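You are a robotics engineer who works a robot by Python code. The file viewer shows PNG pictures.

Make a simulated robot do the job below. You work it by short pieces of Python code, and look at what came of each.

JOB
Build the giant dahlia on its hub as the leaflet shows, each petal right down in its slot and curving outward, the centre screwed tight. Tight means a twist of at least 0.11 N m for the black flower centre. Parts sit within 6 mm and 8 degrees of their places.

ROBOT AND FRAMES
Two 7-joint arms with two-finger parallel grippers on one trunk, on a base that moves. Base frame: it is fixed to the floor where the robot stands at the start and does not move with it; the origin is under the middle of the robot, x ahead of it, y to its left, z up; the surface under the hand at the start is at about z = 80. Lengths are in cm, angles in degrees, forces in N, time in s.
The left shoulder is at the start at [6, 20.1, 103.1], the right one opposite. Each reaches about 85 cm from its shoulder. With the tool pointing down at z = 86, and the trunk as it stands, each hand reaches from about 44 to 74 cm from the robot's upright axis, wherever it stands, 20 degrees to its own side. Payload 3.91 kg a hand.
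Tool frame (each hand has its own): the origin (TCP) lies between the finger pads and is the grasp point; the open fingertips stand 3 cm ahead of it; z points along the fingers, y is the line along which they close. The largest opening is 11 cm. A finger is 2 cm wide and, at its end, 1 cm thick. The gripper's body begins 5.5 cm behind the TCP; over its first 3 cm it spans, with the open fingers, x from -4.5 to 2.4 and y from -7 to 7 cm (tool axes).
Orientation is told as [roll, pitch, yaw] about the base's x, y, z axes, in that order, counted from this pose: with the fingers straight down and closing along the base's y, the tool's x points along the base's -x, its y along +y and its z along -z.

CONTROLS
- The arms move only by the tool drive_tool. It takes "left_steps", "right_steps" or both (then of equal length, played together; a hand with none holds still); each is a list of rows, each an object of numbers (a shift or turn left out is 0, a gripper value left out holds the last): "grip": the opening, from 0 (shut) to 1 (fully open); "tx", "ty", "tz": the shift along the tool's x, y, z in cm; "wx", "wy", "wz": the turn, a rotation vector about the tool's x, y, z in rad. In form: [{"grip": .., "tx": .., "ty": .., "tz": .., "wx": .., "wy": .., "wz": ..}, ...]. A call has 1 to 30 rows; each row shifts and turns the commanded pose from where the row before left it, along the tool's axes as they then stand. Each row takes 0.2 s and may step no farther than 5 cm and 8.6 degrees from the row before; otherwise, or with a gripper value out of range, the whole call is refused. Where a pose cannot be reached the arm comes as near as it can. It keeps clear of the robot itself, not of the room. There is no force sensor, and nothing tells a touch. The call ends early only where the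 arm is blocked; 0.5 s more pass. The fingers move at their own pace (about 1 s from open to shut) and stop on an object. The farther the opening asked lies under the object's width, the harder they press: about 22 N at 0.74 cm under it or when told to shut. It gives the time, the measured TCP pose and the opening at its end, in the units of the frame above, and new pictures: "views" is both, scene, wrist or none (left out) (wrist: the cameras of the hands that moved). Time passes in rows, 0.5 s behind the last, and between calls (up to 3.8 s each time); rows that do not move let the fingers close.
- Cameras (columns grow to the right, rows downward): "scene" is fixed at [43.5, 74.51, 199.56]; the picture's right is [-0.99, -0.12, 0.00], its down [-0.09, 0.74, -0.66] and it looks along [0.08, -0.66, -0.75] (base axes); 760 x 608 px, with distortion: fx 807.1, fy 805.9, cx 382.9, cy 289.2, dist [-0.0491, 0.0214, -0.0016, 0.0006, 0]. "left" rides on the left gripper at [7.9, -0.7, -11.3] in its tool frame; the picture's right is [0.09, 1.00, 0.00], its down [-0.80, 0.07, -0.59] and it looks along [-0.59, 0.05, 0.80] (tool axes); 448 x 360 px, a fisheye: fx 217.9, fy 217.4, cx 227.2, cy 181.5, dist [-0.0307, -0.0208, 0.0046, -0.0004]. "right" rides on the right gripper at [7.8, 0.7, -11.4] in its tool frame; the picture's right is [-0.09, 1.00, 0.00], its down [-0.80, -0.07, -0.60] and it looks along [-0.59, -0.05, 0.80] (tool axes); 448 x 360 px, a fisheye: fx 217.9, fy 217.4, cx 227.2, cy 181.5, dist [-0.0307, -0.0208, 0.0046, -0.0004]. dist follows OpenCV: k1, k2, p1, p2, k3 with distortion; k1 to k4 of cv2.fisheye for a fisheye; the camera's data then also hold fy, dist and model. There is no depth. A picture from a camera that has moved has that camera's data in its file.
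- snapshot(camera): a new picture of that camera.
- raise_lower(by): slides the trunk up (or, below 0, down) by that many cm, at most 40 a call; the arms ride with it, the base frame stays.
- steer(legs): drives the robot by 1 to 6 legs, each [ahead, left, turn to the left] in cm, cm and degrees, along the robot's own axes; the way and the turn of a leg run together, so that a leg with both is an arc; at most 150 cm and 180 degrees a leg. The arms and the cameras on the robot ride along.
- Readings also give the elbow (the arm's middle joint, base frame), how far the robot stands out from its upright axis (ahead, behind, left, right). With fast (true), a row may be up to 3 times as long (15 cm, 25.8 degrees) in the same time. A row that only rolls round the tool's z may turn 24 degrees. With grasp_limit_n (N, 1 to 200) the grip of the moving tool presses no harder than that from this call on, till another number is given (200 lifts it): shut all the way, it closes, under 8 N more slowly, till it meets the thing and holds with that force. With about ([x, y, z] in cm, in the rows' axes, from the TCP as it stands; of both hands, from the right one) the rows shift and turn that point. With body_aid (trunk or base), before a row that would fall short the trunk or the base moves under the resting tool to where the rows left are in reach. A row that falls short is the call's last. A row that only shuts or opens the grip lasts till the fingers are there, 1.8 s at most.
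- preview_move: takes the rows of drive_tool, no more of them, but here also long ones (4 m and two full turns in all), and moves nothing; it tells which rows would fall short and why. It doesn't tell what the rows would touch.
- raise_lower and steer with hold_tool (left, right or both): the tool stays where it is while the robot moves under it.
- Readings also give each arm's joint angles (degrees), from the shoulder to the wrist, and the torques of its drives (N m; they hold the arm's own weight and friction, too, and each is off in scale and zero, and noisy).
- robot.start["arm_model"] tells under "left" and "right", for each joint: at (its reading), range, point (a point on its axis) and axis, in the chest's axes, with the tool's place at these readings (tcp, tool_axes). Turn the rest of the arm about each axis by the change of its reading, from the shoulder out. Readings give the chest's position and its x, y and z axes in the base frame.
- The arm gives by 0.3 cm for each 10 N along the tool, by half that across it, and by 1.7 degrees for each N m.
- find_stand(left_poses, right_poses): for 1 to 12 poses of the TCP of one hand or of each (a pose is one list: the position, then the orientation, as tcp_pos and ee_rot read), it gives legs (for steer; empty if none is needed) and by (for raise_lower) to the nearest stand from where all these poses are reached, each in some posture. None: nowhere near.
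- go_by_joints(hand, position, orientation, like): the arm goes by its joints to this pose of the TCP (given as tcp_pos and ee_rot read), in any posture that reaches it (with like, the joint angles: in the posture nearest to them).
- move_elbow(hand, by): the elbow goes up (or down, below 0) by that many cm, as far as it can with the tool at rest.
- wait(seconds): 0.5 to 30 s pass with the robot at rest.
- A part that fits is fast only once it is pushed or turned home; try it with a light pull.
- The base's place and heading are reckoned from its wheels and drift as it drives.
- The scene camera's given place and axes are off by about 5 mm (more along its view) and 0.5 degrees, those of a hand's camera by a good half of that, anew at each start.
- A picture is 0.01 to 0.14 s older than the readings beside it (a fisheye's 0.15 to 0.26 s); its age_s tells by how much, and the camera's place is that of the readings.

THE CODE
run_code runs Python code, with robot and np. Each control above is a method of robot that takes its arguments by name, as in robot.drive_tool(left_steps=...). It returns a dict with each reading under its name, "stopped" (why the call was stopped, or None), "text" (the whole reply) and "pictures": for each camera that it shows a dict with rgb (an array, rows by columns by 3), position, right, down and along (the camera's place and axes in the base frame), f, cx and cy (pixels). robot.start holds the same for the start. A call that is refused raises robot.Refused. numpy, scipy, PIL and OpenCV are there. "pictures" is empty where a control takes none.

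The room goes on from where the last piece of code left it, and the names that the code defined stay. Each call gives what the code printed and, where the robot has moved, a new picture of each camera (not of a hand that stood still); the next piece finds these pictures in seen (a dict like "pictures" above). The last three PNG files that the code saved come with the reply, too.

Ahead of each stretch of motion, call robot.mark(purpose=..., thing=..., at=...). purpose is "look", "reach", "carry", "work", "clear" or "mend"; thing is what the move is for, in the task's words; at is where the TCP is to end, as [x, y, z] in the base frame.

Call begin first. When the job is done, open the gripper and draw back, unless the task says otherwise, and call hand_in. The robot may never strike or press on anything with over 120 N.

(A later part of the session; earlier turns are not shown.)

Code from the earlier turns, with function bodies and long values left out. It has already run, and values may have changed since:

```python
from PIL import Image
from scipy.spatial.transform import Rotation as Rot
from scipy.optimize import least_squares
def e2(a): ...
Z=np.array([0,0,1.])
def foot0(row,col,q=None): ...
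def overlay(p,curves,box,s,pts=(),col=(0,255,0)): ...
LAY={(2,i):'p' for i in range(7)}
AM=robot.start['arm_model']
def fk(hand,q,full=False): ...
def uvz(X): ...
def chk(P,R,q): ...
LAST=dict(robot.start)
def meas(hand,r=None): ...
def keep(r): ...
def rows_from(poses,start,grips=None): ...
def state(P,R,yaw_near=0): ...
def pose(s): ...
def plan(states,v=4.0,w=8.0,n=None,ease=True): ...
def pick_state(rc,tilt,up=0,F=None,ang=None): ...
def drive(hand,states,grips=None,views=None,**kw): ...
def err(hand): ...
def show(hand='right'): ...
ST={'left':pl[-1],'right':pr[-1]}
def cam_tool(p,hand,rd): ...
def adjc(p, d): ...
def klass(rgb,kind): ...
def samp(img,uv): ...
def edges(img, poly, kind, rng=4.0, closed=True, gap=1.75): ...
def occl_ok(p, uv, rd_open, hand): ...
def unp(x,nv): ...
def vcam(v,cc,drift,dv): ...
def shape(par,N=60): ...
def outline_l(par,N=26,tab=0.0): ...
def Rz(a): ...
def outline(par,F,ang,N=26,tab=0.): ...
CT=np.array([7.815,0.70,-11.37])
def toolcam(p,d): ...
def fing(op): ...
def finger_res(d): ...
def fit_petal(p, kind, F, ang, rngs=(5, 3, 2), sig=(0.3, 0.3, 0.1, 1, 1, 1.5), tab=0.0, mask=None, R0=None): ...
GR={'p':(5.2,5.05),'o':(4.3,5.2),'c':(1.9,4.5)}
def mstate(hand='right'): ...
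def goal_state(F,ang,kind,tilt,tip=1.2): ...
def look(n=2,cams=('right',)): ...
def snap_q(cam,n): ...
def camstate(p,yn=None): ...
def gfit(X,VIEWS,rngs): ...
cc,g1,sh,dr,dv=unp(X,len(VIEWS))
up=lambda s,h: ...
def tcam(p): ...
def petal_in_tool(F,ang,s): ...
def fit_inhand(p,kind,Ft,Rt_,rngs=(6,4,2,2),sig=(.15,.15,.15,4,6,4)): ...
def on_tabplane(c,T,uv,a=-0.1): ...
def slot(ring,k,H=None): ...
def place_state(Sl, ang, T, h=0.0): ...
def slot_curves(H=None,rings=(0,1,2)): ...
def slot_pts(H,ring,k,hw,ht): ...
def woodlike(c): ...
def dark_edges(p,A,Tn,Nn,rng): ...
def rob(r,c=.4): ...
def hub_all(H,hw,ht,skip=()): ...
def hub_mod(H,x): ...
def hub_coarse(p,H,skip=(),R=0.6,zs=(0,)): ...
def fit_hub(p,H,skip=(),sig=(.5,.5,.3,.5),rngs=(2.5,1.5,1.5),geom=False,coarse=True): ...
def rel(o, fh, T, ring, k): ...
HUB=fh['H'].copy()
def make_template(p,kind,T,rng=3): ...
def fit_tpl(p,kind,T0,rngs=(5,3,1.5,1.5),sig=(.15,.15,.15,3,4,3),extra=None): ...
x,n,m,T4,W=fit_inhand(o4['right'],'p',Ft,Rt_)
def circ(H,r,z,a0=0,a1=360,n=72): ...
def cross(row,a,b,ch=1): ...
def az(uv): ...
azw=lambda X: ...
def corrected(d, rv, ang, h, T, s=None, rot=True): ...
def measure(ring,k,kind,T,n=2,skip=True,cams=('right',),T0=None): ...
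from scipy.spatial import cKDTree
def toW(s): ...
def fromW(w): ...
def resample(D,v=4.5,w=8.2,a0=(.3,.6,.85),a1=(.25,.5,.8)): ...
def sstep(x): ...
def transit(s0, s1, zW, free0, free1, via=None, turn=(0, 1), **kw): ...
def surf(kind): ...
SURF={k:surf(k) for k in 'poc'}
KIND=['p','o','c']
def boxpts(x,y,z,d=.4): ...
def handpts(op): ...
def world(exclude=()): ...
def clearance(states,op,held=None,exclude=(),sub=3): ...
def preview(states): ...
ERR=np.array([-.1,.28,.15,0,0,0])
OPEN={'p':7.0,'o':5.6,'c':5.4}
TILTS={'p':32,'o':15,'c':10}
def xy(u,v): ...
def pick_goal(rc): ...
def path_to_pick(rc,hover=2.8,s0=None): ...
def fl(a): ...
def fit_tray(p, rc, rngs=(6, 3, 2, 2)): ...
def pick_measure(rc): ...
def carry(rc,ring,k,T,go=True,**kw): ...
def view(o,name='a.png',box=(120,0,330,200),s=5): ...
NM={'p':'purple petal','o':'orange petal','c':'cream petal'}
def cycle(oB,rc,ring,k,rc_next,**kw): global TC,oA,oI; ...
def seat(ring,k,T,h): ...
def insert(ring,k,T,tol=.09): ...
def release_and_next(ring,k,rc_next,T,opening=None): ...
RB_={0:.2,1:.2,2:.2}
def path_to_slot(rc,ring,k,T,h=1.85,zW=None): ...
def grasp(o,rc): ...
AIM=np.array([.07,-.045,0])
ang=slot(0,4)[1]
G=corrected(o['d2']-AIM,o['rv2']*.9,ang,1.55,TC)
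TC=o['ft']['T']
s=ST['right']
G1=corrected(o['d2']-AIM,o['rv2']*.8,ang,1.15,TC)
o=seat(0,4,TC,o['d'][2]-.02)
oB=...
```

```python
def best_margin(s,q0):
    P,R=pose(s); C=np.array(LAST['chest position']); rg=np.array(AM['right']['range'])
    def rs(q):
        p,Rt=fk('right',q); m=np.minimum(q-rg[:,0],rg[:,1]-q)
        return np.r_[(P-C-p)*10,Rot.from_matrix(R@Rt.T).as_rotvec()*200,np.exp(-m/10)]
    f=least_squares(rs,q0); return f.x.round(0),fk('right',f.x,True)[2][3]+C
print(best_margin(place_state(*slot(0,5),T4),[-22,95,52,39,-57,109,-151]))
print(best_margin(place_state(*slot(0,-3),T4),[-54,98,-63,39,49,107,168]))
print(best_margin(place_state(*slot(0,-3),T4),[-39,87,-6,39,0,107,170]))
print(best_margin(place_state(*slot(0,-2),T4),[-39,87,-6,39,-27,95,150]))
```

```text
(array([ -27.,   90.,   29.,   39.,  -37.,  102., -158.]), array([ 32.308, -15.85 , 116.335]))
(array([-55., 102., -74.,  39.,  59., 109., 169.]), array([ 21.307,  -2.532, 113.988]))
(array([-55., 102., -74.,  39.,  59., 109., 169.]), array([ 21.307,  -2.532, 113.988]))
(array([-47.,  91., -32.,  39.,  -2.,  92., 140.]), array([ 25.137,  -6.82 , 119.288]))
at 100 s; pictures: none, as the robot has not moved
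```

```python
RK={0:list(range(-2,6)),1:[k+.5 for k in range(-3,5)],2:[-2,0,2,4]}
AIMS={0:np.array([.065,-.045,0])}
def path_to_slot(rc,ring,k,T,h=1.75,zW=None):
    Sl,a=slot(ring,k); G=place_state(Sl+e2(a)*RB_[ring],a,T,h)-ERR
    zW=[116.5,118.5,119][ring] if zW is None else zW
    return transit(ST['right'],G,zW,7 if rc[0]>0 else 5,[5,4,3][ring],turn=(0.05 if rc[0]==2 else 0,.95),a0=(.12,.3,.6,.85),a1=(.15,.4,.75))
def insert(ring,k,T,tol=.05,o=None):
    kind=KIND[ring]; AIM=AIMS[ring]; ang=slot(ring,k)[1]
    if o is None: o=measure(ring,k,kind,T)
    T=o['ft']['T']; d,rv=o['d2'],o['rv2']
    if o['fh']['n']<20 or o['fh']['med']>.3 or np.abs(d[:2]).max()>.8 or np.abs(rv).max()>6: print('CHECK'); return None,T,o
    for it in range(3):
        if np.abs((d-AIM)[:2]).max()<(tol if it==0 else .12) and np.abs(rv).max()<1.6 and d[2]<1.7: break
        G=corrected(d-AIM,rv*.85,ang,1.42,T,rot=np.abs(rv).max()>.8); s=ST['right']
        drive('right',[s+(G-s)*np.array([.8,.8,.6,.8,.8,.8]),G,G]); o=measure(ring,k,kind,T); d,rv=o['d'],o['rv']
    h1=min(1.38,d[2]); G1=corrected((d-AIM)*[.9,.9,1],rv,ang,h1,T,rot=False)
    drive('right',[G1,up(G1,1.05-h1),up(G1,.6-h1),up(G1,.6-h1)]); o=measure(ring,k,kind,T)
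    if not(o['d'][2]<0.9 and o['d2'][2]<0.98 and abs(o['ft']['x'][4])<2.5): show(); print('NOT IN'); return None,T,o
    o=seat(ring,k,T,o['d'][2]-.04)
    return (o['d'][2]<.1 and o['d2'][2]<.12),T,o
oB=cycle(oB,(2,2),0,5,(2,1))
```

```text
t 102.4 err [-0.18  0.28  0.14] [-0.42 -0.16 -0.1 ] open 5.77 q [35.6, 60.6, 13.0, 52.2, -40.2, 29.3, 11.2] tq [-5.4, -19.99, 2.73, -2.98, 0.11, 0.0, 0.03] chest [-3.7, -10.2, 111.11]
grip [-0.007 -0.004  0.119  1.044  0.288  0.286] 83 0.1
38 {'hand-tray(2, 1)': (0.8, 0.0), 'petal-wall': (1.3, 2.0), 'petal-tray(2, 1)': (1.8, 0.0), 'hand-hub(0, 4)': (2.2, 37.0), 'petal-hub(0, 4)': (2.6, 37.0)}
every row is in reach
t 111.7 err [-0.06  0.23  0.2 ] [-0.33 -0.15 -0.16] open 5.77 q [-21.7, 91.4, 47.1, 40.4, -51.6, 107.7, -152.3] tq [-5.81, -20.03, 4.01, -1.25, 0.29, 0.74, -0.08] chest [-3.69, -10.08, 111.01]
hub [-0.242  0.048  0.031 -0.173] 69 0.13 | inhand [-0.032 -0.006  0.022 -0.165 -0.408 -0.169] 82 0.13
   rel [-0.029  0.173  1.681] [ 0.345 -0.059 -0.022] | refit [-0.025  0.168  1.666] [ 0.18  -0.467 -0.193]
hub [-0.346 -0.008 -0.089 -0.172] 69 0.16 | inhand [ 0.001  0.    -0.002  0.004 -0.04  -0.013] 82 0.13
   rel [0.077 0.047 1.47 ] [ 0.246 -0.495 -0.123] | refit [0.081 0.048 1.464] [ 0.25  -0.535 -0.137]
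hub [-0.108  0.159 -0.249 -0.262] 69 0.19 | inhand [-0.01   0.01   0.03  -0.061  3.256 -0.066] 81 0.11
   rel [ 0.283 -0.072  0.801] [ 0.298 -0.719 -0.204] | refit [-0.01  -0.062  1.131] [ 0.243  2.537 -0.262]
t 113.5 err [-0.01  0.24  0.08] [-0.68  0.1  -0.25] open 5.77 q [-21.8, 92.6, 46.6, 40.1, -51.7, 106.9, -152.3] tq [-5.84, -20.61, 4.07, -0.92, 0.37, 0.0, -0.07] chest [-3.68, -10.08, 111.0]
NOT IN
at 113 s; pictures: scene, right, a.png
```

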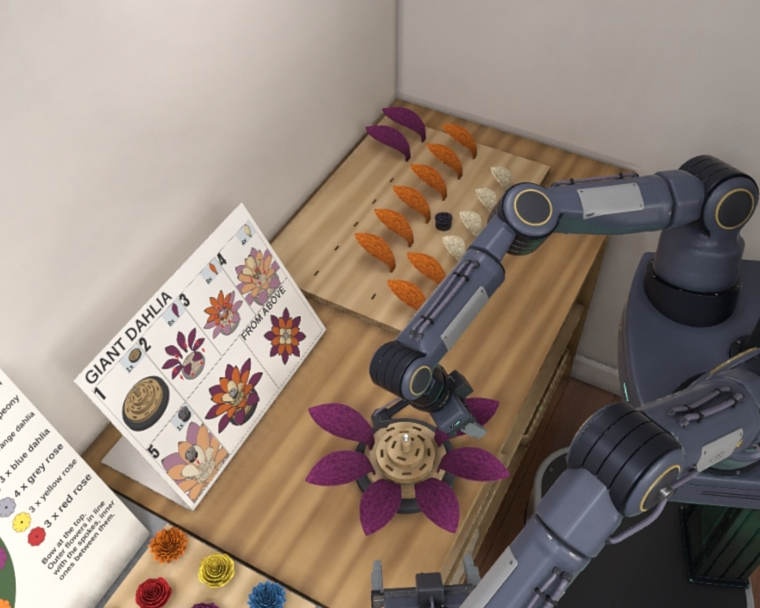

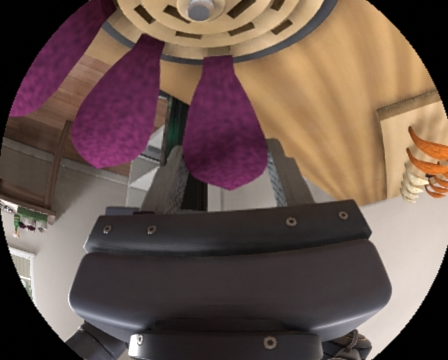

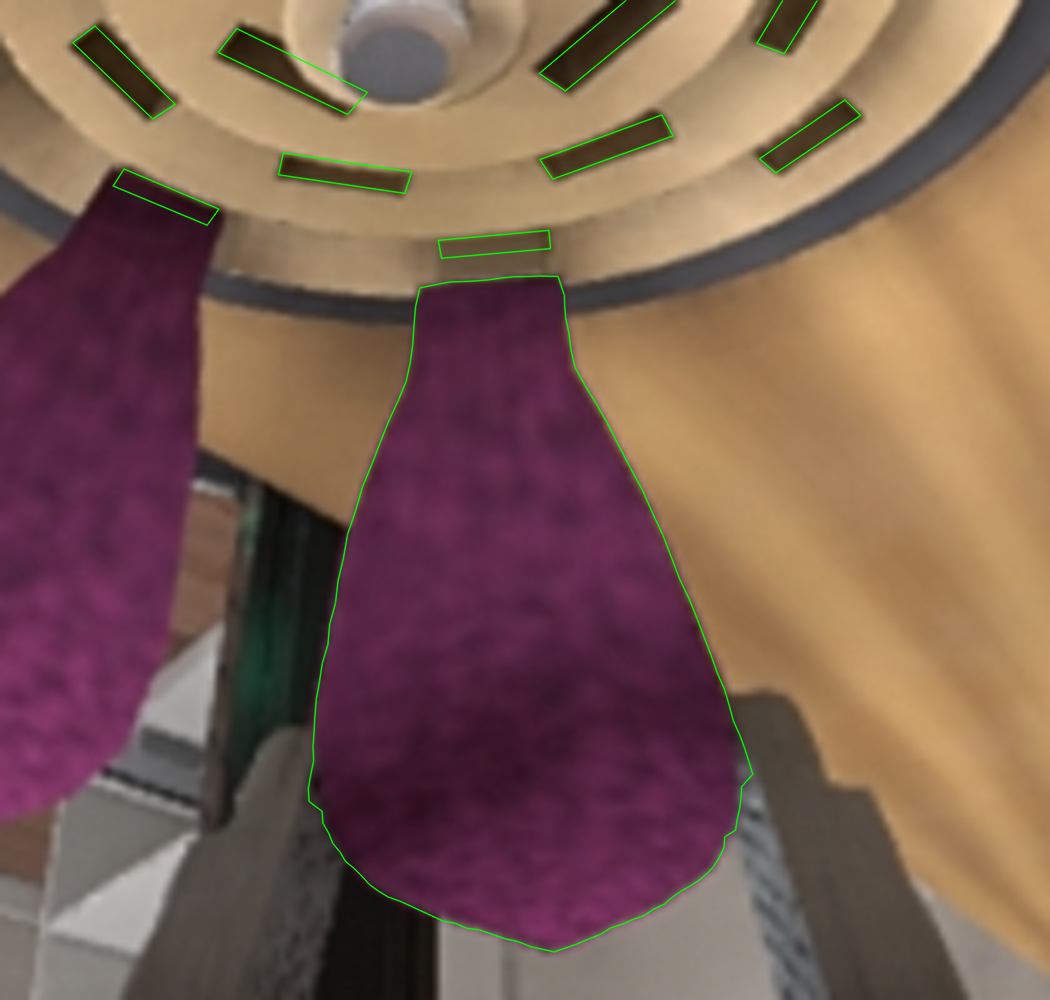

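```python
ang=slot(0,5)[1]; robot.mark(purpose='mend',thing='purple petal',at=fl(ST['right'][:3]))
s=ST['right']; G=s+np.r_[Rz(ang)@[.33,0,.04],0,0,0]
drive('right',[(s+G)/2,G,G]); show(); o=measure(0,5,'p',TC)
```

```text
t 114.2 err [0.07 0.23 0.09] [-0.42 -0.33 -0.15] open 5.77 q [-21.1, 91.9, 46.7, 42.3, -51.6, 105.9, -151.4] tq [-5.33, -20.53, 4.5, -0.57, 0.62, 0.89, -0.08] chest [-3.68, -10.07, 111.01]
hub [-0.322 -0.021  0.081 -0.129] 72 0.19 | inhand [-0.006  0.01   0.025 -0.135  1.746 -0.162] 81 0.12
   rel [ 0.204 -0.063  0.454] [ 0.289 -0.324 -0.244] | refit [ 0.045 -0.05   0.638] [ 0.158  1.423 -0.403]
at 114 s; pictures: scene
```

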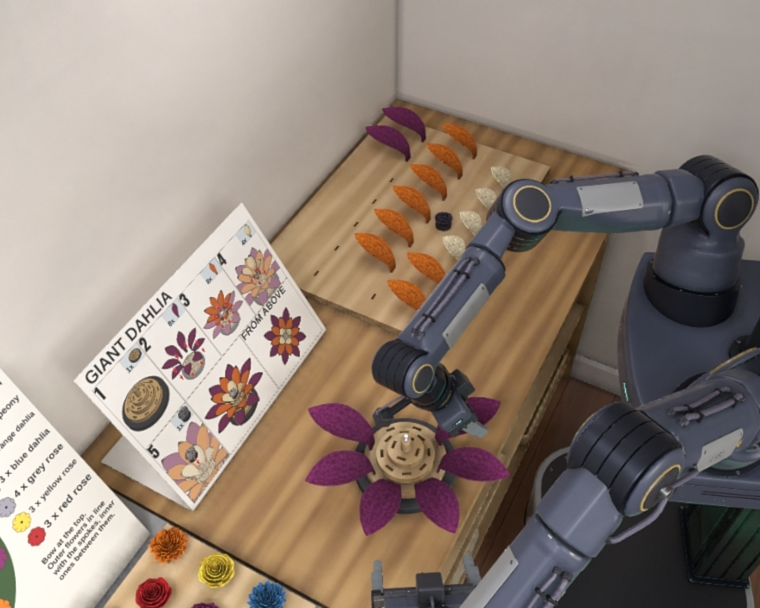

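```python
AIMS={0:np.array([.12,-.045,0])}
def insert(ring,k,T,tol=.06,o=None):
    kind=KIND[ring]; AIM=AIMS[ring]; ang=slot(ring,k)[1]; out=np.r_[e2(ang),0,0,0]
    if o is None: o=measure(ring,k,kind,T)
    T=o['ft']['T']; d,rv=o['d2'],o['rv2']
    if o['fh']['n']<20 or o['fh']['med']>.3 or np.abs(d[:2]).max()>.8 or np.abs(rv).max()>6: print('CHECK'); return None,T,o
    for it in range(3):
        if np.abs((d-AIM)[:2]).max()<(tol if it==0 else .12) and np.abs(rv).max()<1.6 and d[2]<1.7: break
        G=corrected(d-AIM,rv*.85,ang,1.45,T,rot=np.abs(rv).max()>.8); s=ST['right']
        drive('right',[s+(G-s)*np.array([.8,.8,.6,.8,.8,.8]),G,G]); o=measure(ring,k,kind,T); d,rv=o['d'],o['rv']
    h1=min(1.42,d[2]); G1=corrected(d-AIM,rv,ang,h1,T,rot=False)
    drive('right',[G1,up(G1,1.1-h1)+out*.02,up(G1,.8-h1)+out*.08,up(G1,.55-h1)+out*.12,up(G1,.55-h1)+out*.12]); o=measure(ring,k,kind,T)
    if not(o['d'][2]<0.9 and o['d2'][2]<0.98 and abs(o['ft']['x'][4])<3): show(); print('NOT IN'); return None,T,o
    o=seat(ring,k,T,o['d'][2]-.04)
    return (o['d'][2]<.1 and o['d2'][2]<.12),T,o
o=seat(0,5,TC,o['d'][2]-.02)
if o['d2'][2]<0.1:
    oA,oB=release_and_next(0,5,(2,1),TC); view(oA)
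```

```text
t 115.2 err [-0.08  0.09  0.12] [-0.43  0.02  0.04] open 5.77 q [-21.1, 92.6, 46.3, 41.9, -51.8, 105.6, -152.0] tq [-5.73, -18.77, 4.59, -1.64, 0.27, -0.19, -0.16] chest [-3.73, -10.11, 111.02]
hub [-0.269  0.02   0.042  0.204] 68 0.21 | inhand [ 0.004  0.019  0.019 -0.151  4.601 -0.122] 82 0.12
   rel [ 0.455 -0.07  -0.115] [ 0.285 -0.686 -0.3  ] | refit [ 0.066 -0.052  0.334] [ 0.147  3.916 -0.412]
at 115 s; pictures: scene, right
```

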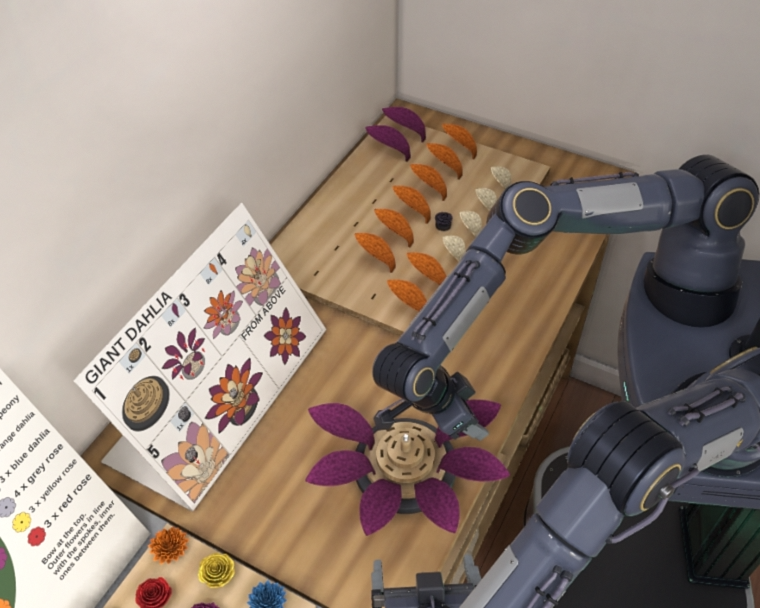

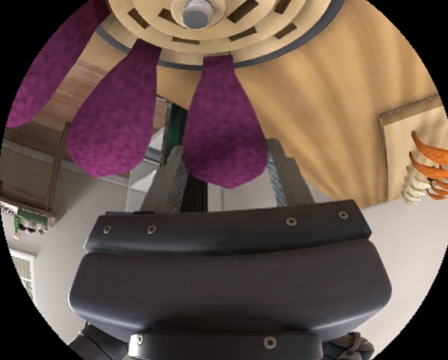

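```python
s=ST['right']; G=s+np.r_[Rz(ang)@[-.45,0,0],0,0,0]
drive('right',[(s+G)/2,G,G]); show(); o=measure(0,5,'p',TC)
def seat(ring,k,T,o,hc=None):
    kind=KIND[ring]; ang=slot(ring,k)[1]; h=o['d'][2]-.04
    robot.mark(purpose='work',thing=NM[kind],at=fl(up(ST['right'],-h)[:3]))
    inw=np.r_[e2(ang),0,0,0]*np.clip(AIMS[ring][0]-.12-o['d'][0],-.35,0.05)
    S0=up(ST['right'],-h-0.05)+inw
    drive('right',[up(S0,h/2)-inw*.3,up(S0,-.05),up(S0,-.25),up(S0,-.25)]); show(); return measure(ring,k,kind,T)
```

```text
t 115.9 err [-0.29  0.2   0.28] [-0.34  0.19 -0.17] open 5.77 q [-21.7, 93.2, 46.3, 39.7, -51.7, 106.4, -152.8] tq [-6.31, -18.79, 3.92, -1.61, 0.17, -0.69, -0.14] chest [-3.73, -10.11, 111.02]
hub [-0.11   0.102  0.04  -0.298] 68 0.2 | inhand [-0.042  0.014  0.049 -0.008  3.241 -0.209] 82 0.14
   rel [ 0.309 -0.08  -0.137] [ 0.052 -0.832 -0.225] | refit [-0.015 -0.046  0.21 ] [ 0.052  2.409 -0.433]
at 116 s; pictures: scene, right
```

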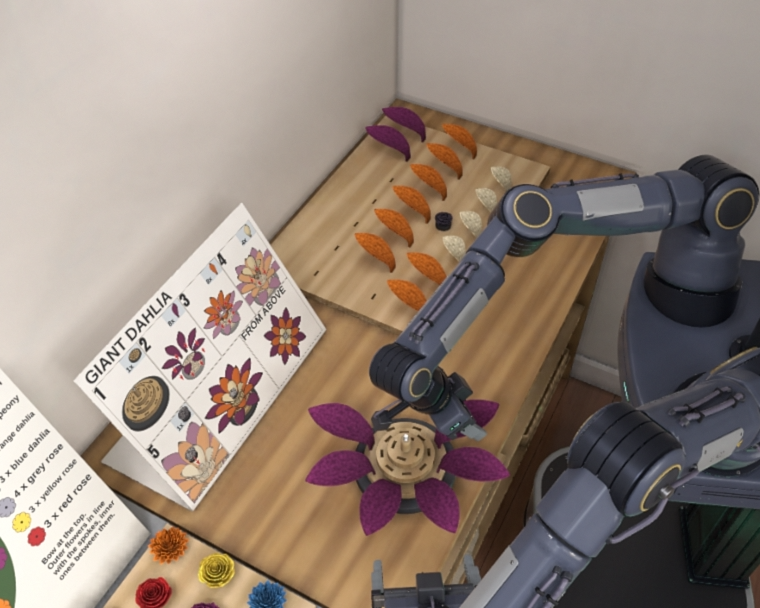

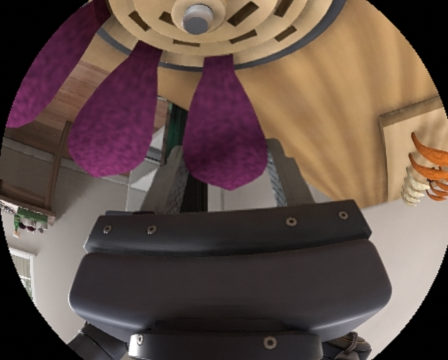

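```python
def rock(s,deg,dz=0,dr=0):
    # turn the hand about the grasp line (positive: the petal leans outward) and shift it
    P,R=pose(s); piv=P+R[:,2]*1.8; Rn=R@Rot.from_rotvec([0,-np.radians(deg),0]).as_matrix()
    Rn=Rot.from_rotvec(R[:,1]*np.radians(deg)).as_matrix()@R
    return state(piv-Rn[:,2]*1.8+Z*dz+e2(s[5])*dr,Rn,s[5])
s=ST['right']; G=rock(s,-2,-.15,-.05); print(s,G)
drive('right',[(s+G)/2,G,G]); show(); o=measure(0,5,'p',TC)
```

```text
[ 40.194   2.573  89.366  -1.825 -32.455 212.288] [ 40.28    2.628  89.181  -1.868 -34.454 212.365]
t 116.6 err [-0.24  0.16  0.26] [-0.3   0.22 -0.07] open 5.77 q [-22.9, 94.8, 46.0, 36.0, -51.3, 109.0, -154.4] tq [-5.89, -17.9, 3.33, -1.35, 0.07, -1.29, -0.19] chest [-3.73, -10.16, 111.08]
hub [-0.27   0.018 -0.109 -0.115] 62 0.21 | inhand [ 0.006  0.018  0.03   0.121  2.68  -0.273] 81 0.15
   rel [ 0.245 -0.1   -0.22 ] [-0.165 -2.378 -0.152] | refit [ 0.01  -0.045  0.048] [-0.035  0.301 -0.427]
at 117 s; pictures: scene
```

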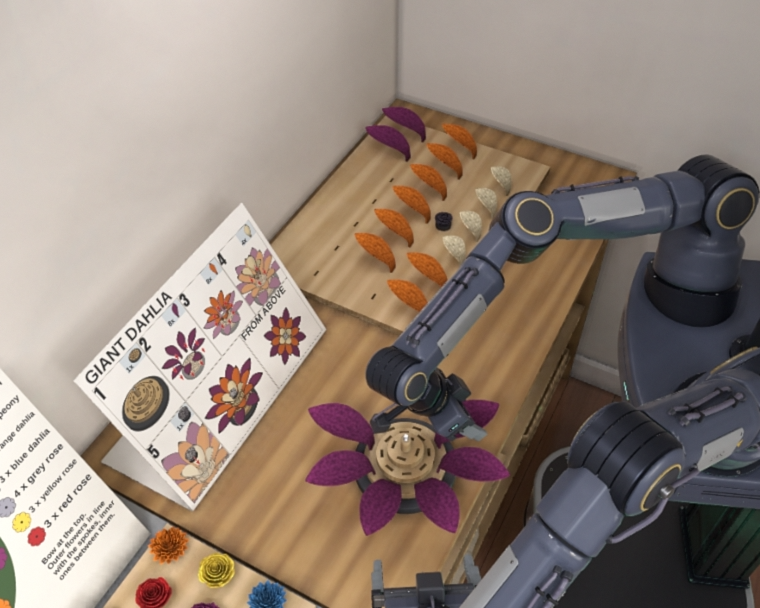

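```python
def seat(ring,k,T,o):
    kind=KIND[ring]; ang=slot(ring,k)[1]; h=o['d'][2]-.04; s=ST['right']
    robot.mark(purpose='work',thing=NM[kind],at=fl(up(s,-h)[:3]))
    dr=float(np.clip(AIMS[ring][0]-.02-o['d'][0],-.3,0.05))
    G=rock(s,-1.6,-h-.17,dr)
    drive('right',[s+(G-s)*f for f in(.4,.8,1,1)]); show(); return measure(ring,k,kind,T)
def seated(o): return o['d2'][2]+1.2*(o['d2'][0]-.05)<.1
def insert(ring,k,T,tol=.06,o=None):
    kind=KIND[ring]; AIM=AIMS[ring]; ang=slot(ring,k)[1]; out=np.r_[e2(ang),0,0,0]
    if o is None: o=measure(ring,k,kind,T)
    T=o['ft']['T']; d,rv=o['d2'],o['rv2']
    if o['fh']['n']<20 or o['fh']['med']>.3 or np.abs(d[:2]).max()>.8 or np.abs(rv).max()>6: print('CHECK'); return None,T,o
    for it in range(3):
        if np.abs((d-AIM)[:2]).max()<(tol if it==0 else .12) and np.abs(rv).max()<1.6 and d[2]<1.7: break
        G=corrected(d-AIM,rv*.85,ang,1.45,T,rot=np.abs(rv).max()>.8); s=ST['right']
        drive('right',[s+(G-s)*np.array([.8,.8,.6,.8,.8,.8]),G,G]); o=measure(ring,k,kind,T); d,rv=o['d'],o['rv']
    h1=min(1.42,d[2]); G1=corrected(d-AIM,rv,ang,h1,T,rot=False)
    drive('right',[G1,up(G1,1.1-h1)+out*.02,up(G1,.8-h1)+out*.06,up(G1,.55-h1)+out*.08,up(G1,.55-h1)+out*.08]); o=measure(ring,k,kind,T)
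    if not(o['d'][2]<0.9 and o['d2'][2]<0.98 and abs(o['ft']['x'][4])<3): show(); print('NOT IN'); return None,T,o
    o=seat(ring,k,T,o)
    return seated(o),T,o
oA,oB=release_and_next(0,5,(2,1),TC)
oB=cycle(oB,(2,1),0,-2,(2,0))
```

```text
hub [-0.187  0.086  0.159 -0.119] 62 0.19 | inhand [ 0.362  0.158 -0.027  0.119  4.834 -0.124] 82 0.13
   rel [ 0.075 -0.21  -0.396] [-0.183 -2.397 -0.21 ] | refit [ 0.013 -0.028  0.031] [-0.052  2.437 -0.339]
36 {'hand-tray(2, 0)': (1.1, 33.0), 'hand-tray(2, 1)': (1.2, 33.0)} every row is in reach
t 126.4 err [-0.28  0.15  0.21] [-0.04  0.12  0.06] open 6.98 q [38.7, 58.4, 5.3, 45.7, -15.6, 33.7, -12.2] tq [-5.49, -22.22, 1.9, -4.66, 0.05, -0.59, 0.03] chest [-3.71, -10.31, 111.0]
tray shift [ 0.095 -0.083 -0.018] 169 0.17 delta [ 0.195  0.016 -2.826  0.238 -0.001 -0.268] in tray axes [ 0.176  0.086 -2.826]
t 128.4 err [-0.26  0.04  0.26] [-0.32  0.12 -0.3 ] open 5.8 q [38.9, 61.8, 4.7, 44.1, -15.7, 31.7, -12.0] tq [-4.82, -20.48, 2.11, -3.54, 0.16, -0.16, 0.03] chest [-3.72, -10.31, 111.0]
grip [-0.068  0.003  0.211 -0.553  0.327  0.049] 83 0.11
23 {'hand-tray(2, 0)': (1.0, 0.0), 'petal-wall': (1.2, 0.7), 'petal-tray(2, 0)': (2.0, 0.0), 'hand-hub(0, 5)': (2.2, 22.0), 'petal-hub(0, 5)': (2.5, 22.0)}
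every row is in reach
t 134.3 err [-0.13  0.6   0.11] [-0.02 -0.11 -0.24] open 5.8 q [-49.1, 88.8, -35.7, 41.2, 0.8, 91.7, 139.4] tq [-4.55, -20.33, -1.68, -4.29, -0.44, 0.66, -0.07] chest [-3.69, -9.9, 111.06]
hub [-0.156 -0.137 -0.019 -0.364] 60 0.19 | inhand [ 0.005  0.015 -0.025 -0.4   -0.701  0.045] 80 0.11
   rel [-0.196  0.052  1.68 ] [0.184 0.103 0.136] | refit [-0.129  0.028  1.591] [-0.215 -0.599  0.18 ]
hub [-0.159 -0.032  0.076 -0.174] 60 0.19 | inhand [ 0.001 -0.001 -0.001  0.05  -0.005  0.016] 82 0.11
   rel [0.203 0.002 1.5  ] [-0.282 -0.62   0.099] | refit [0.205 0.004 1.499] [-0.232 -0.625  0.115]
hub [-0.285 -0.125 -0.202 -0.281] 58 0.18 | inhand [ 0.01  -0.005 -0.015  0.081  1.156  0.03 ] 78 0.11
   rel [0.196 0.01  0.831] [-0.248 -0.507  0.133] | refit [0.104 0.009 0.921] [-0.169  0.649  0.161]
t 136.9 err [-0.16  0.22  0.17] [-0.17  0.1  -0.15] open 5.8 q [-48.3, 91.7, -35.8, 39.7, 0.4, 92.1, 140.0] tq [-4.45, -19.07, -0.79, -4.43, -0.01, -0.19, 0.0] chest [-3.72, -9.93, 111.07]
hub [-0.231 -0.139  0.017 -0.05 ] 52 0.17 | inhand [ 0.005 -0.012  0.     0.157  4.115  0.021] 81 0.13
   rel [ 0.45  -0.004 -0.359] [-0.415 -2.355 -0.055] | refit [ 0.09  -0.001  0.013] [-0.256  1.76  -0.046]
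hub [-0.172 -0.033  0.188 -0.248] 50 0.19 | inhand [ 0.017 -0.01   0.094  0.143  4.54  -0.107] 82 0.13
   rel [ 0.465 -0.005 -0.528] [-0.504 -2.625  0.04 ] | refit [ 0.076  0.012 -0.023] [-0.36   1.915 -0.084]
22 {'hand-tray(2, 0)': (1.2, 19.0), 'hand-hub(0, -2)': (4.0, 0.0)} every row is in reach
t 143.2 err [0.03 0.16 0.54] [-0.23 -0.12 -0.1 ] open 6.99 q [47.5, 64.0, 16.3, 30.6, -19.1, 43.1, -21.2] tq [-4.68, -22.35, 2.07, -4.88, 0.15, -0.39, -0.02] chest [-3.66, -10.2, 111.03]
tray shift [ 0.016 -0.032  0.3  ] 90 0.26 delta [-0.098  0.052 -2.766  0.242  0.218 -0.062] in tray axes [-0.11   0.013 -2.766]
at 143 s; pictures: scene, right, a.png
```

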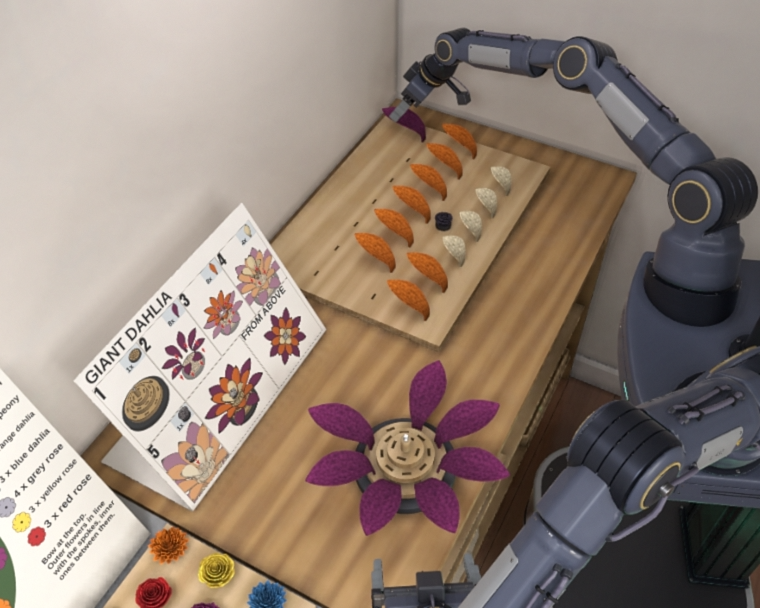

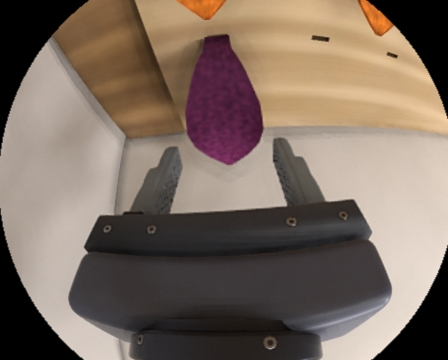

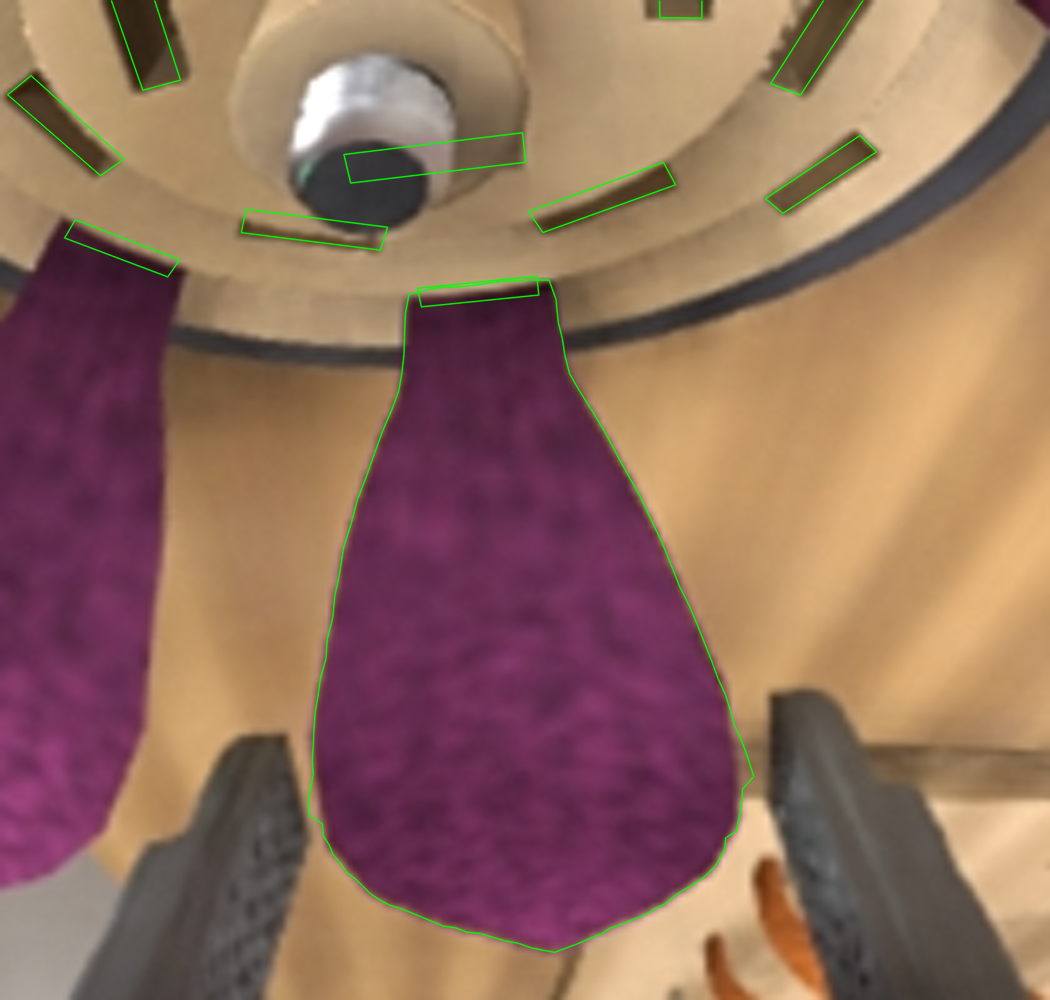

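```python
oB=cycle(oB,(2,0),0,-1,None)
```

```text
t 145.4 err [-0.16  0.35  0.17] [-0.24  0.09  0.05] open 5.8 q [48.2, 66.4, 16.1, 30.9, -19.0, 40.5, -21.9] tq [-4.86, -22.39, 2.38, -4.35, 0.3, -0.27, 0.04] chest [-3.65, -10.21, 111.03]
grip [ 0.188 -0.     0.104 -0.688  0.776  0.314] 83 0.12
25 {'petal-wall': (1.2, 0.0), 'hand-hub(0, -2)': (1.9, 24.0), 'hand-hub(0, 0)': (2.0, 24.0), 'petal-hub(0, -2)': (2.3, 24.0), 'petal-hub(0, 0)': (2.4, 24.0)}
every row is in reach
t 151.6 err [-0.02  0.23  0.33] [-0.05 -0.2   0.04] open 5.8 q [-45.9, 85.3, -21.9, 44.1, -27.1, 72.2, 109.4] tq [-4.8, -21.43, -0.91, -4.52, -0.56, 0.19, -0.02] chest [-3.71, -9.93, 111.16]
hub [-0.035 -0.321  0.021 -0.206] 59 0.17 | inhand [ 0.026  0.004 -0.034 -0.252 -0.801 -0.066] 81 0.12
   rel [-0.021  0.213  1.837] [0.115 0.057 0.173] | refit [0.077 0.201 1.731] [-0.136 -0.745  0.107]
hub [-0.044 -0.162  0.147 -0.13 ] 59 0.23 | inhand [-0.001  0.001  0.003 -0.038  0.083 -0.011] 81 0.12
   rel [ 0.337 -0.111  1.378] [-0.202 -0.887  0.042] | refit [ 0.328 -0.113  1.389] [-0.24  -0.805  0.031]
hub [-0.044 -0.064 -0.018 -0.163] 61 0.16 | inhand [-0.005 -0.001  0.005  0.032  0.076 -0.022] 82 0.12
   rel [ 0.095 -0.084  1.45 ] [-0.224 -0.345 -0.021] | refit [ 0.083 -0.081  1.462] [-0.191 -0.27  -0.043]
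hub [-0.069 -0.106 -0.111 -0.143] 61 0.18 | inhand [-0.018  0.001  0.023 -0.066  0.803 -0.06 ] 82 0.12
   rel [0.161 0.009 0.547] [-0.104  0.16   0.064] | refit [0.073 0.01  0.643] [-0.17   0.964  0.004]
t 155.4 err [-0.12  0.33  0.34] [-0.06  0.1   0.12] open 5.8 q [-45.9, 87.4, -22.4, 44.0, -27.4, 70.9, 110.7] tq [-5.1, -20.58, -1.22, -4.99, -0.63, 0.17, 0.07] chest [-3.73, -9.92, 111.16]
hub [-0.101 -0.106 -0.126 -0.148] 50 0.2 | inhand [-0.007 -0.001  0.006 -0.158  1.324 -0.098] 80 0.13
   rel [ 0.222  0.024 -0.068] [-0.109 -1.482  0.183] | refit [0.097 0.018 0.056] [-0.268 -0.157  0.081]
at 155 s; pictures: scene, right, a.png
```

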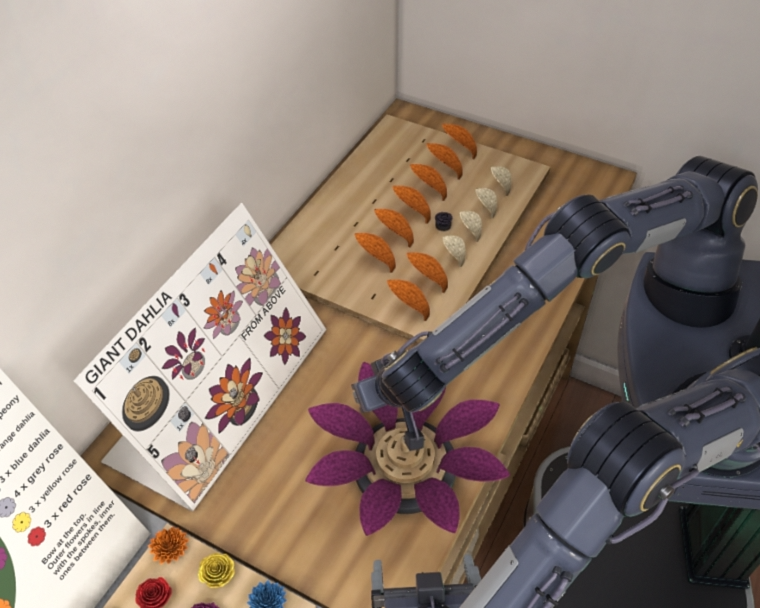

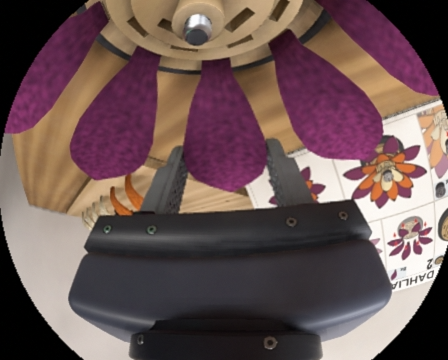

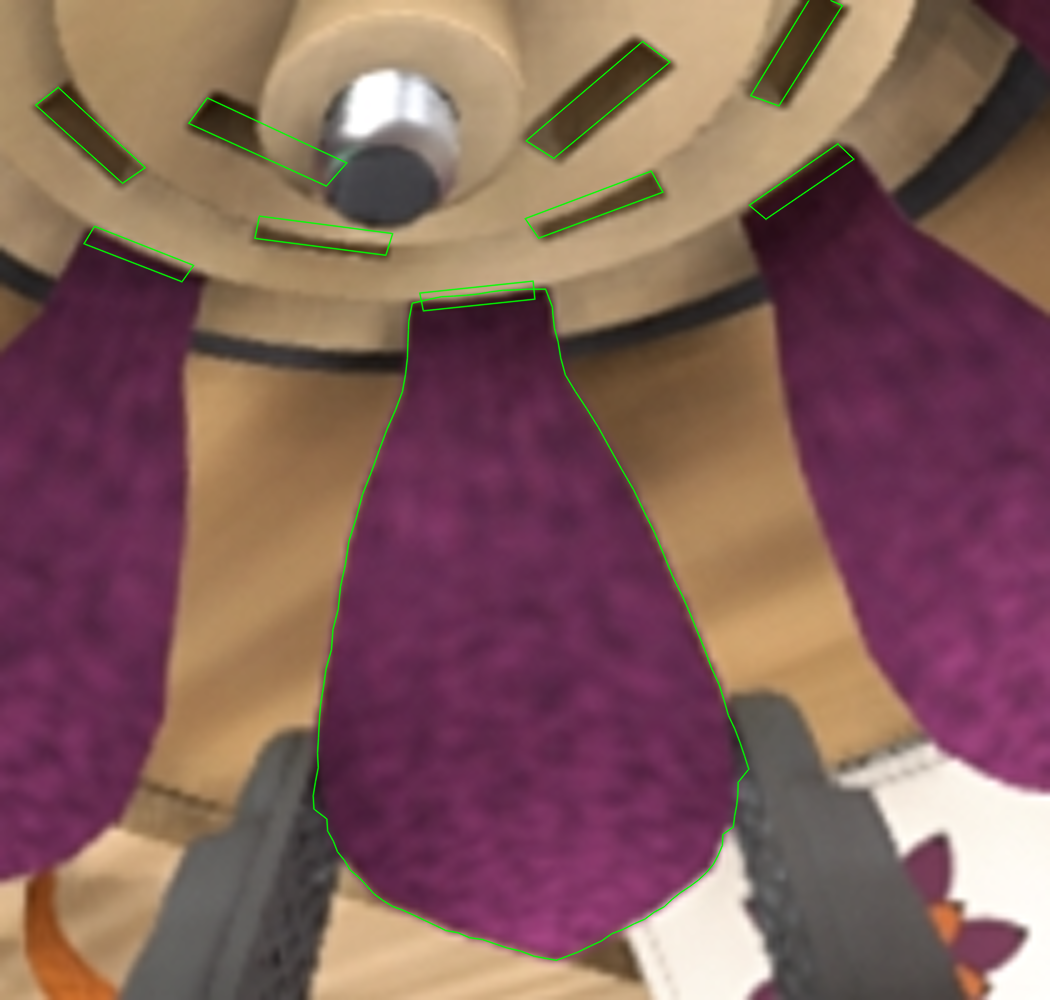

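```python
s=ST['right']; G=rock(s,-.3,-.17,0); drive('right',[G,G]); show(); o=measure(0,-1,'p',TC)
oA,_=release_and_next(0,-1,None,TC)
def ring_cloud(ring,skipk=None,sag=2):
    o=[]
    for k in RK[ring]:
        if k==skipk: continue
        Sl,a=slot(ring,k); o.append(Sl-e2(a)*.06+SURF[KIND[ring]]@(Rz(a)@Rot.from_euler('y',sag,degrees=True).as_matrix()).T)
    return np.concatenate(o)
def fingers(op):
    f=np.r_[boxpts((-1,1),(op/2,op/2+1),(0,3),.15),boxpts((-1,1),(op/2,op/2+1.6),(-5.5,0),.3)]
    return np.r_[f,f*[1,-1,1]]
for ring,kind,k,op,aa,tl in((1,'o',.5,5.5,(3.6,4.0,4.4),(10,18,25,32)),(2,'c',0,5.3,(1.5,1.9,2.3),(0,10,20,30))):
    a_,w_,h_,_=shape(sh[kind],200); same=cKDTree(ring_cloud(ring,k)); low=cKDTree(ring_cloud(ring-1))
    for a in aa:
        for tilt in tl:
            GRs=GR[kind]; GR[kind]=(a,np.interp(a,a_,h_)); Sl,an=slot(ring,k); s=goal_state(Sl,an,kind,tilt,1.05); GR[kind]=GRs
            P,R=pose(s); Q=P+fingers(op)@R.T; C=P+R@CT; rc=(C-Sl)@e2(an)+HUB[6+ring]
            zr=lambda r: Sl[2]+(C[2]-Sl[2])*(HUB[6+ring]-r)/(HUB[6+ring]-rc)
            W=toW(s); 
            print(kind,a,tilt,'same %.2f low %.2f'%(same.query(Q)[0].min(),low.query(Q)[0].min()),'cam r %.1f z %.1f ray@post %.1f %.1f'%(rc,C[2],zr(.75),zr(.33)),'wrist r %.1f z %.1f'%((W[:3]-Sl)@e2(an)+HUB[6+ring],W[2]))
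```

```text
t 155.9 err [-0.15  0.23  0.37] [0.07 0.08 0.08] open 5.8 q [-45.9, 87.6, -22.4, 43.8, -27.4, 70.8, 110.8] tq [-5.25, -19.48, 0.01, -4.78, -0.06, -0.07, 0.07] chest [-3.73, -9.95, 111.17]
hub [-0.083 -0.064 -0.042 -0.182] 49 0.21 | inhand [-0.018 -0.003  0.015 -0.127  1.799 -0.121] 82 0.11
   rel [ 0.265  0.017 -0.231] [-0.106 -1.681  0.136] | refit [ 0.086  0.014 -0.056] [-0.233  0.118  0.012]
hub [-0.154 -0.126  0.14   0.117] 47 0.23 | inhand [ 0.183 -0.061 -0.051 -0.704  3.323 -0.417] 81 0.15
   rel [ 0.27   0.046 -0.345] [-0.284 -1.849 -0.115] | refit [ 0.161 -0.035 -0.089] [-0.978  1.474 -0.551]
o 3.6 10 same 0.06 low 1.04 cam r -2.6 z 101.2 ray@post 92.4 93.5 wrist r 3.5 z 111.6
o 3.6 18 same 0.04 low 1.13 cam r -4.2 z 99.7 ray@post 90.3 91.1 wrist r 0.4 z 110.8
o 3.6 25 same 0.01 low 1.04 cam r -5.3 z 98.3 ray@post 89.1 89.7 wrist r -2.1 z 109.8
o 3.6 32 same 0.03 low 0.95 cam r -6.3 z 96.6 ray@post 88.2 88.7 wrist r -4.5 z 108.5
o 4.0 10 same 0.08 low 1.11 cam r -2.2 z 101.4 ray@post 93.1 94.2 wrist r 3.9 z 111.8
o 4.0 18 same 0.05 low 1.17 cam r -3.8 z 99.9 ray@post 90.7 91.6 wrist r 0.8 z 111.0
o 4.0 25 same 0.08 low 1.07 cam r -4.9 z 98.4 ray@post 89.4 90.0 wrist r -1.7 z 110.0
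o 4.0 32 same 0.06 low 0.99 cam r -5.9 z 96.8 ray@post 88.4 88.9 wrist r -4.1 z 108.7
o 4.4 10 same 0.11 low 1.19 cam r -1.8 z 101.6 ray@post 93.7 95.0 wrist r 4.3 z 111.9
o 4.4 18 same 0.12 low 1.20 cam r -3.4 z 100.1 ray@post 91.1 92.0 wrist r 1.2 z 111.2
o 4.4 25 same 0.12 low 1.09 cam r -4.5 z 98.6 ray@post 89.7 90.4 wrist r -1.3 z 110.2
o 4.4 32 same 0.11 low 1.00 cam r -5.5 z 97.0 ray@post 88.6 89.2 wrist r -3.7 z 108.9
c 1.5 0 same 0.22 low 0.80 cam r -4.3 z 103.6 ray@post 89.4 90.6 wrist r 3.5 z 112.7
c 1.5 10 same 0.21 low 0.89 cam r -6.5 z 102.0 ray@post 88.3 89.1 wrist r -0.4 z 112.4
c 1.5 20 same 0.17 low 0.99 cam r -8.4 z 100.1 ray@post 87.6 88.2 wrist r -4.2 z 111.4
c 1.5 30 same 0.10 low 1.10 cam r -9.9 z 97.9 ray@post 87.2 87.6 wrist r -7.7 z 109.7
c 1.9 0 same 0.60 low 0.77 cam r -3.9 z 103.8 ray@post 89.7 91.0 wrist r 3.9 z 112.9
c 1.9 10 same 0.60 low 0.86 cam r -6.1 z 102.2 ray@post 88.4 89.3 wrist r 0.0 z 112.6
c 1.9 20 same 0.56 low 0.99 cam r -8.0 z 100.3 ray@post 87.7 88.3 wrist r -3.8 z 111.6
c 1.9 30 same 0.48 low 1.12 cam r -9.5 z 98.1 ray@post 87.2 87.7 wrist r -7.3 z 109.9
c 2.3 0 same 0.99 low 0.74 cam r -3.5 z 104.0 ray@post 90.0 91.4 wrist r 4.3 z 113.1
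c 2.3 10 same 1.02 low 0.83 cam r -5.7 z 102.4 ray@post 88.6 89.5 wrist r 0.4 z 112.7
c 2.3 20 same 0.99 low 0.97 cam r -7.6 z 100.5 ray@post 87.8 88.4 wrist r -3.4 z 111.7
c 2.3 30 same 0.90 low 1.07 cam r -9.1 z 98.3 ray@post 87.3 87.8 wrist r -6.9 z 110.1
at 157 s; pictures: scene, right
```

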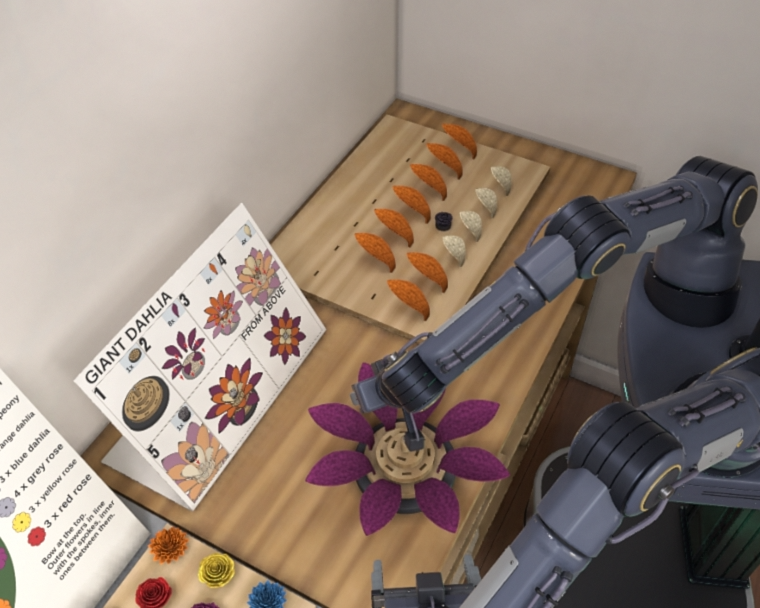

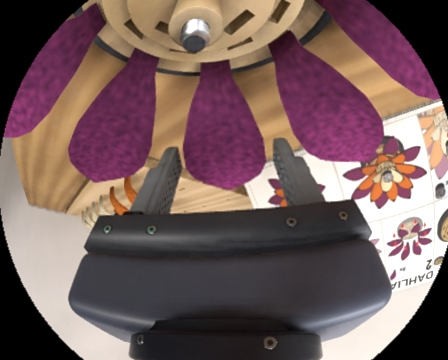

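```python
a_,w_,h_,_=shape(sh['o'],200); GR['o']=(4.7,float(np.interp(4.7,a_,h_))); TILTS['o']=22; OPEN['o']=6.0; REL={'p':7.0,'o':5.25,'c':5.3}
TIP={'p':1.2,'o':1.1,'c':1.0}
def pick_goal(rc): return goal_state(foot0(*rc,g1),g1[3],LAY[rc],TILTS[LAY[rc]],TIP[LAY[rc]])
same=cKDTree(ring_cloud(1,.5)); P,R=pose(goal_state(*slot(1,.5),'o',22,1.1))
print([round(same.query(P+fingers(op)@R.T)[0].min(),2) for op in(4.65,5.25)])
HUB[:2]+=[-.1,.03]; HUB[2]-=.17
def path_to_pick(rc,hover=2.8,s0=None):
    G=up(pick_goal(rc),hover)-ERR; s0=ST['right'] if s0 is None else s0
    return transit(s0,G,max(toW(s0)[2]+4.5,114),2.2,0.3,turn=(0,.9),a1=(.15,.4,.75))
def goto_pick(rc,pre=()):
    pts=list(pre)+path_to_pick(rc,s0=pre[-1] if len(pre) else None); pv=preview(pts if len(pts)<=30 else pts[1::2]+[pts[-1]])
    print(len(pts),clearance(pts[len(pre)+1:],OPEN[LAY[rc]]),pv)
    if 'every row' not in pv: return None
    robot.mark(purpose='reach',thing=NM[LAY[rc]],at=fl(pick_goal(rc)[:3]))
    gr=[None]*(len(pts)+1); gr[len(pre)+4]=OPEN[LAY[rc]]/11
    drive('right',pts+[pts[-1]],gr); show(); return pick_measure(rc)
oB=goto_pick((0,6))
Image.fromarray(overlay(oB['pc'],oB['cv'],(60,0,340,220),4)).save('a.png')
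```

```text
[np.float64(0.64), np.float64(0.44)]
11 {'hand-tray(0, 6)': (1.4, 9.0), 'hand-hub(0, -1)': (1.9, 0.0), 'hand-tray(0, 5)': (2.0, 9.0), 'hand-hub(0, -2)': (4.0, 0.0)} every row is in reach
t 159.6 err [-0.13  0.21  0.16] [ 0.   -0.    0.11] open 6.01 q [-23.9, 49.8, -19.0, 97.6, -42.9, 24.8, 69.0] tq [-5.01, -15.01, 0.73, -3.65, -0.12, 0.03, 0.01] chest [-3.76, -10.09, 111.1]
tray shift [ 0.148 -0.15  -0.263] 162 0.25 delta [ 0.081  0.015 -3.106  0.128  0.052 -0.146] in tray axes [ 0.07   0.044 -3.106]
at 160 s; pictures: scene, right, a.png
```

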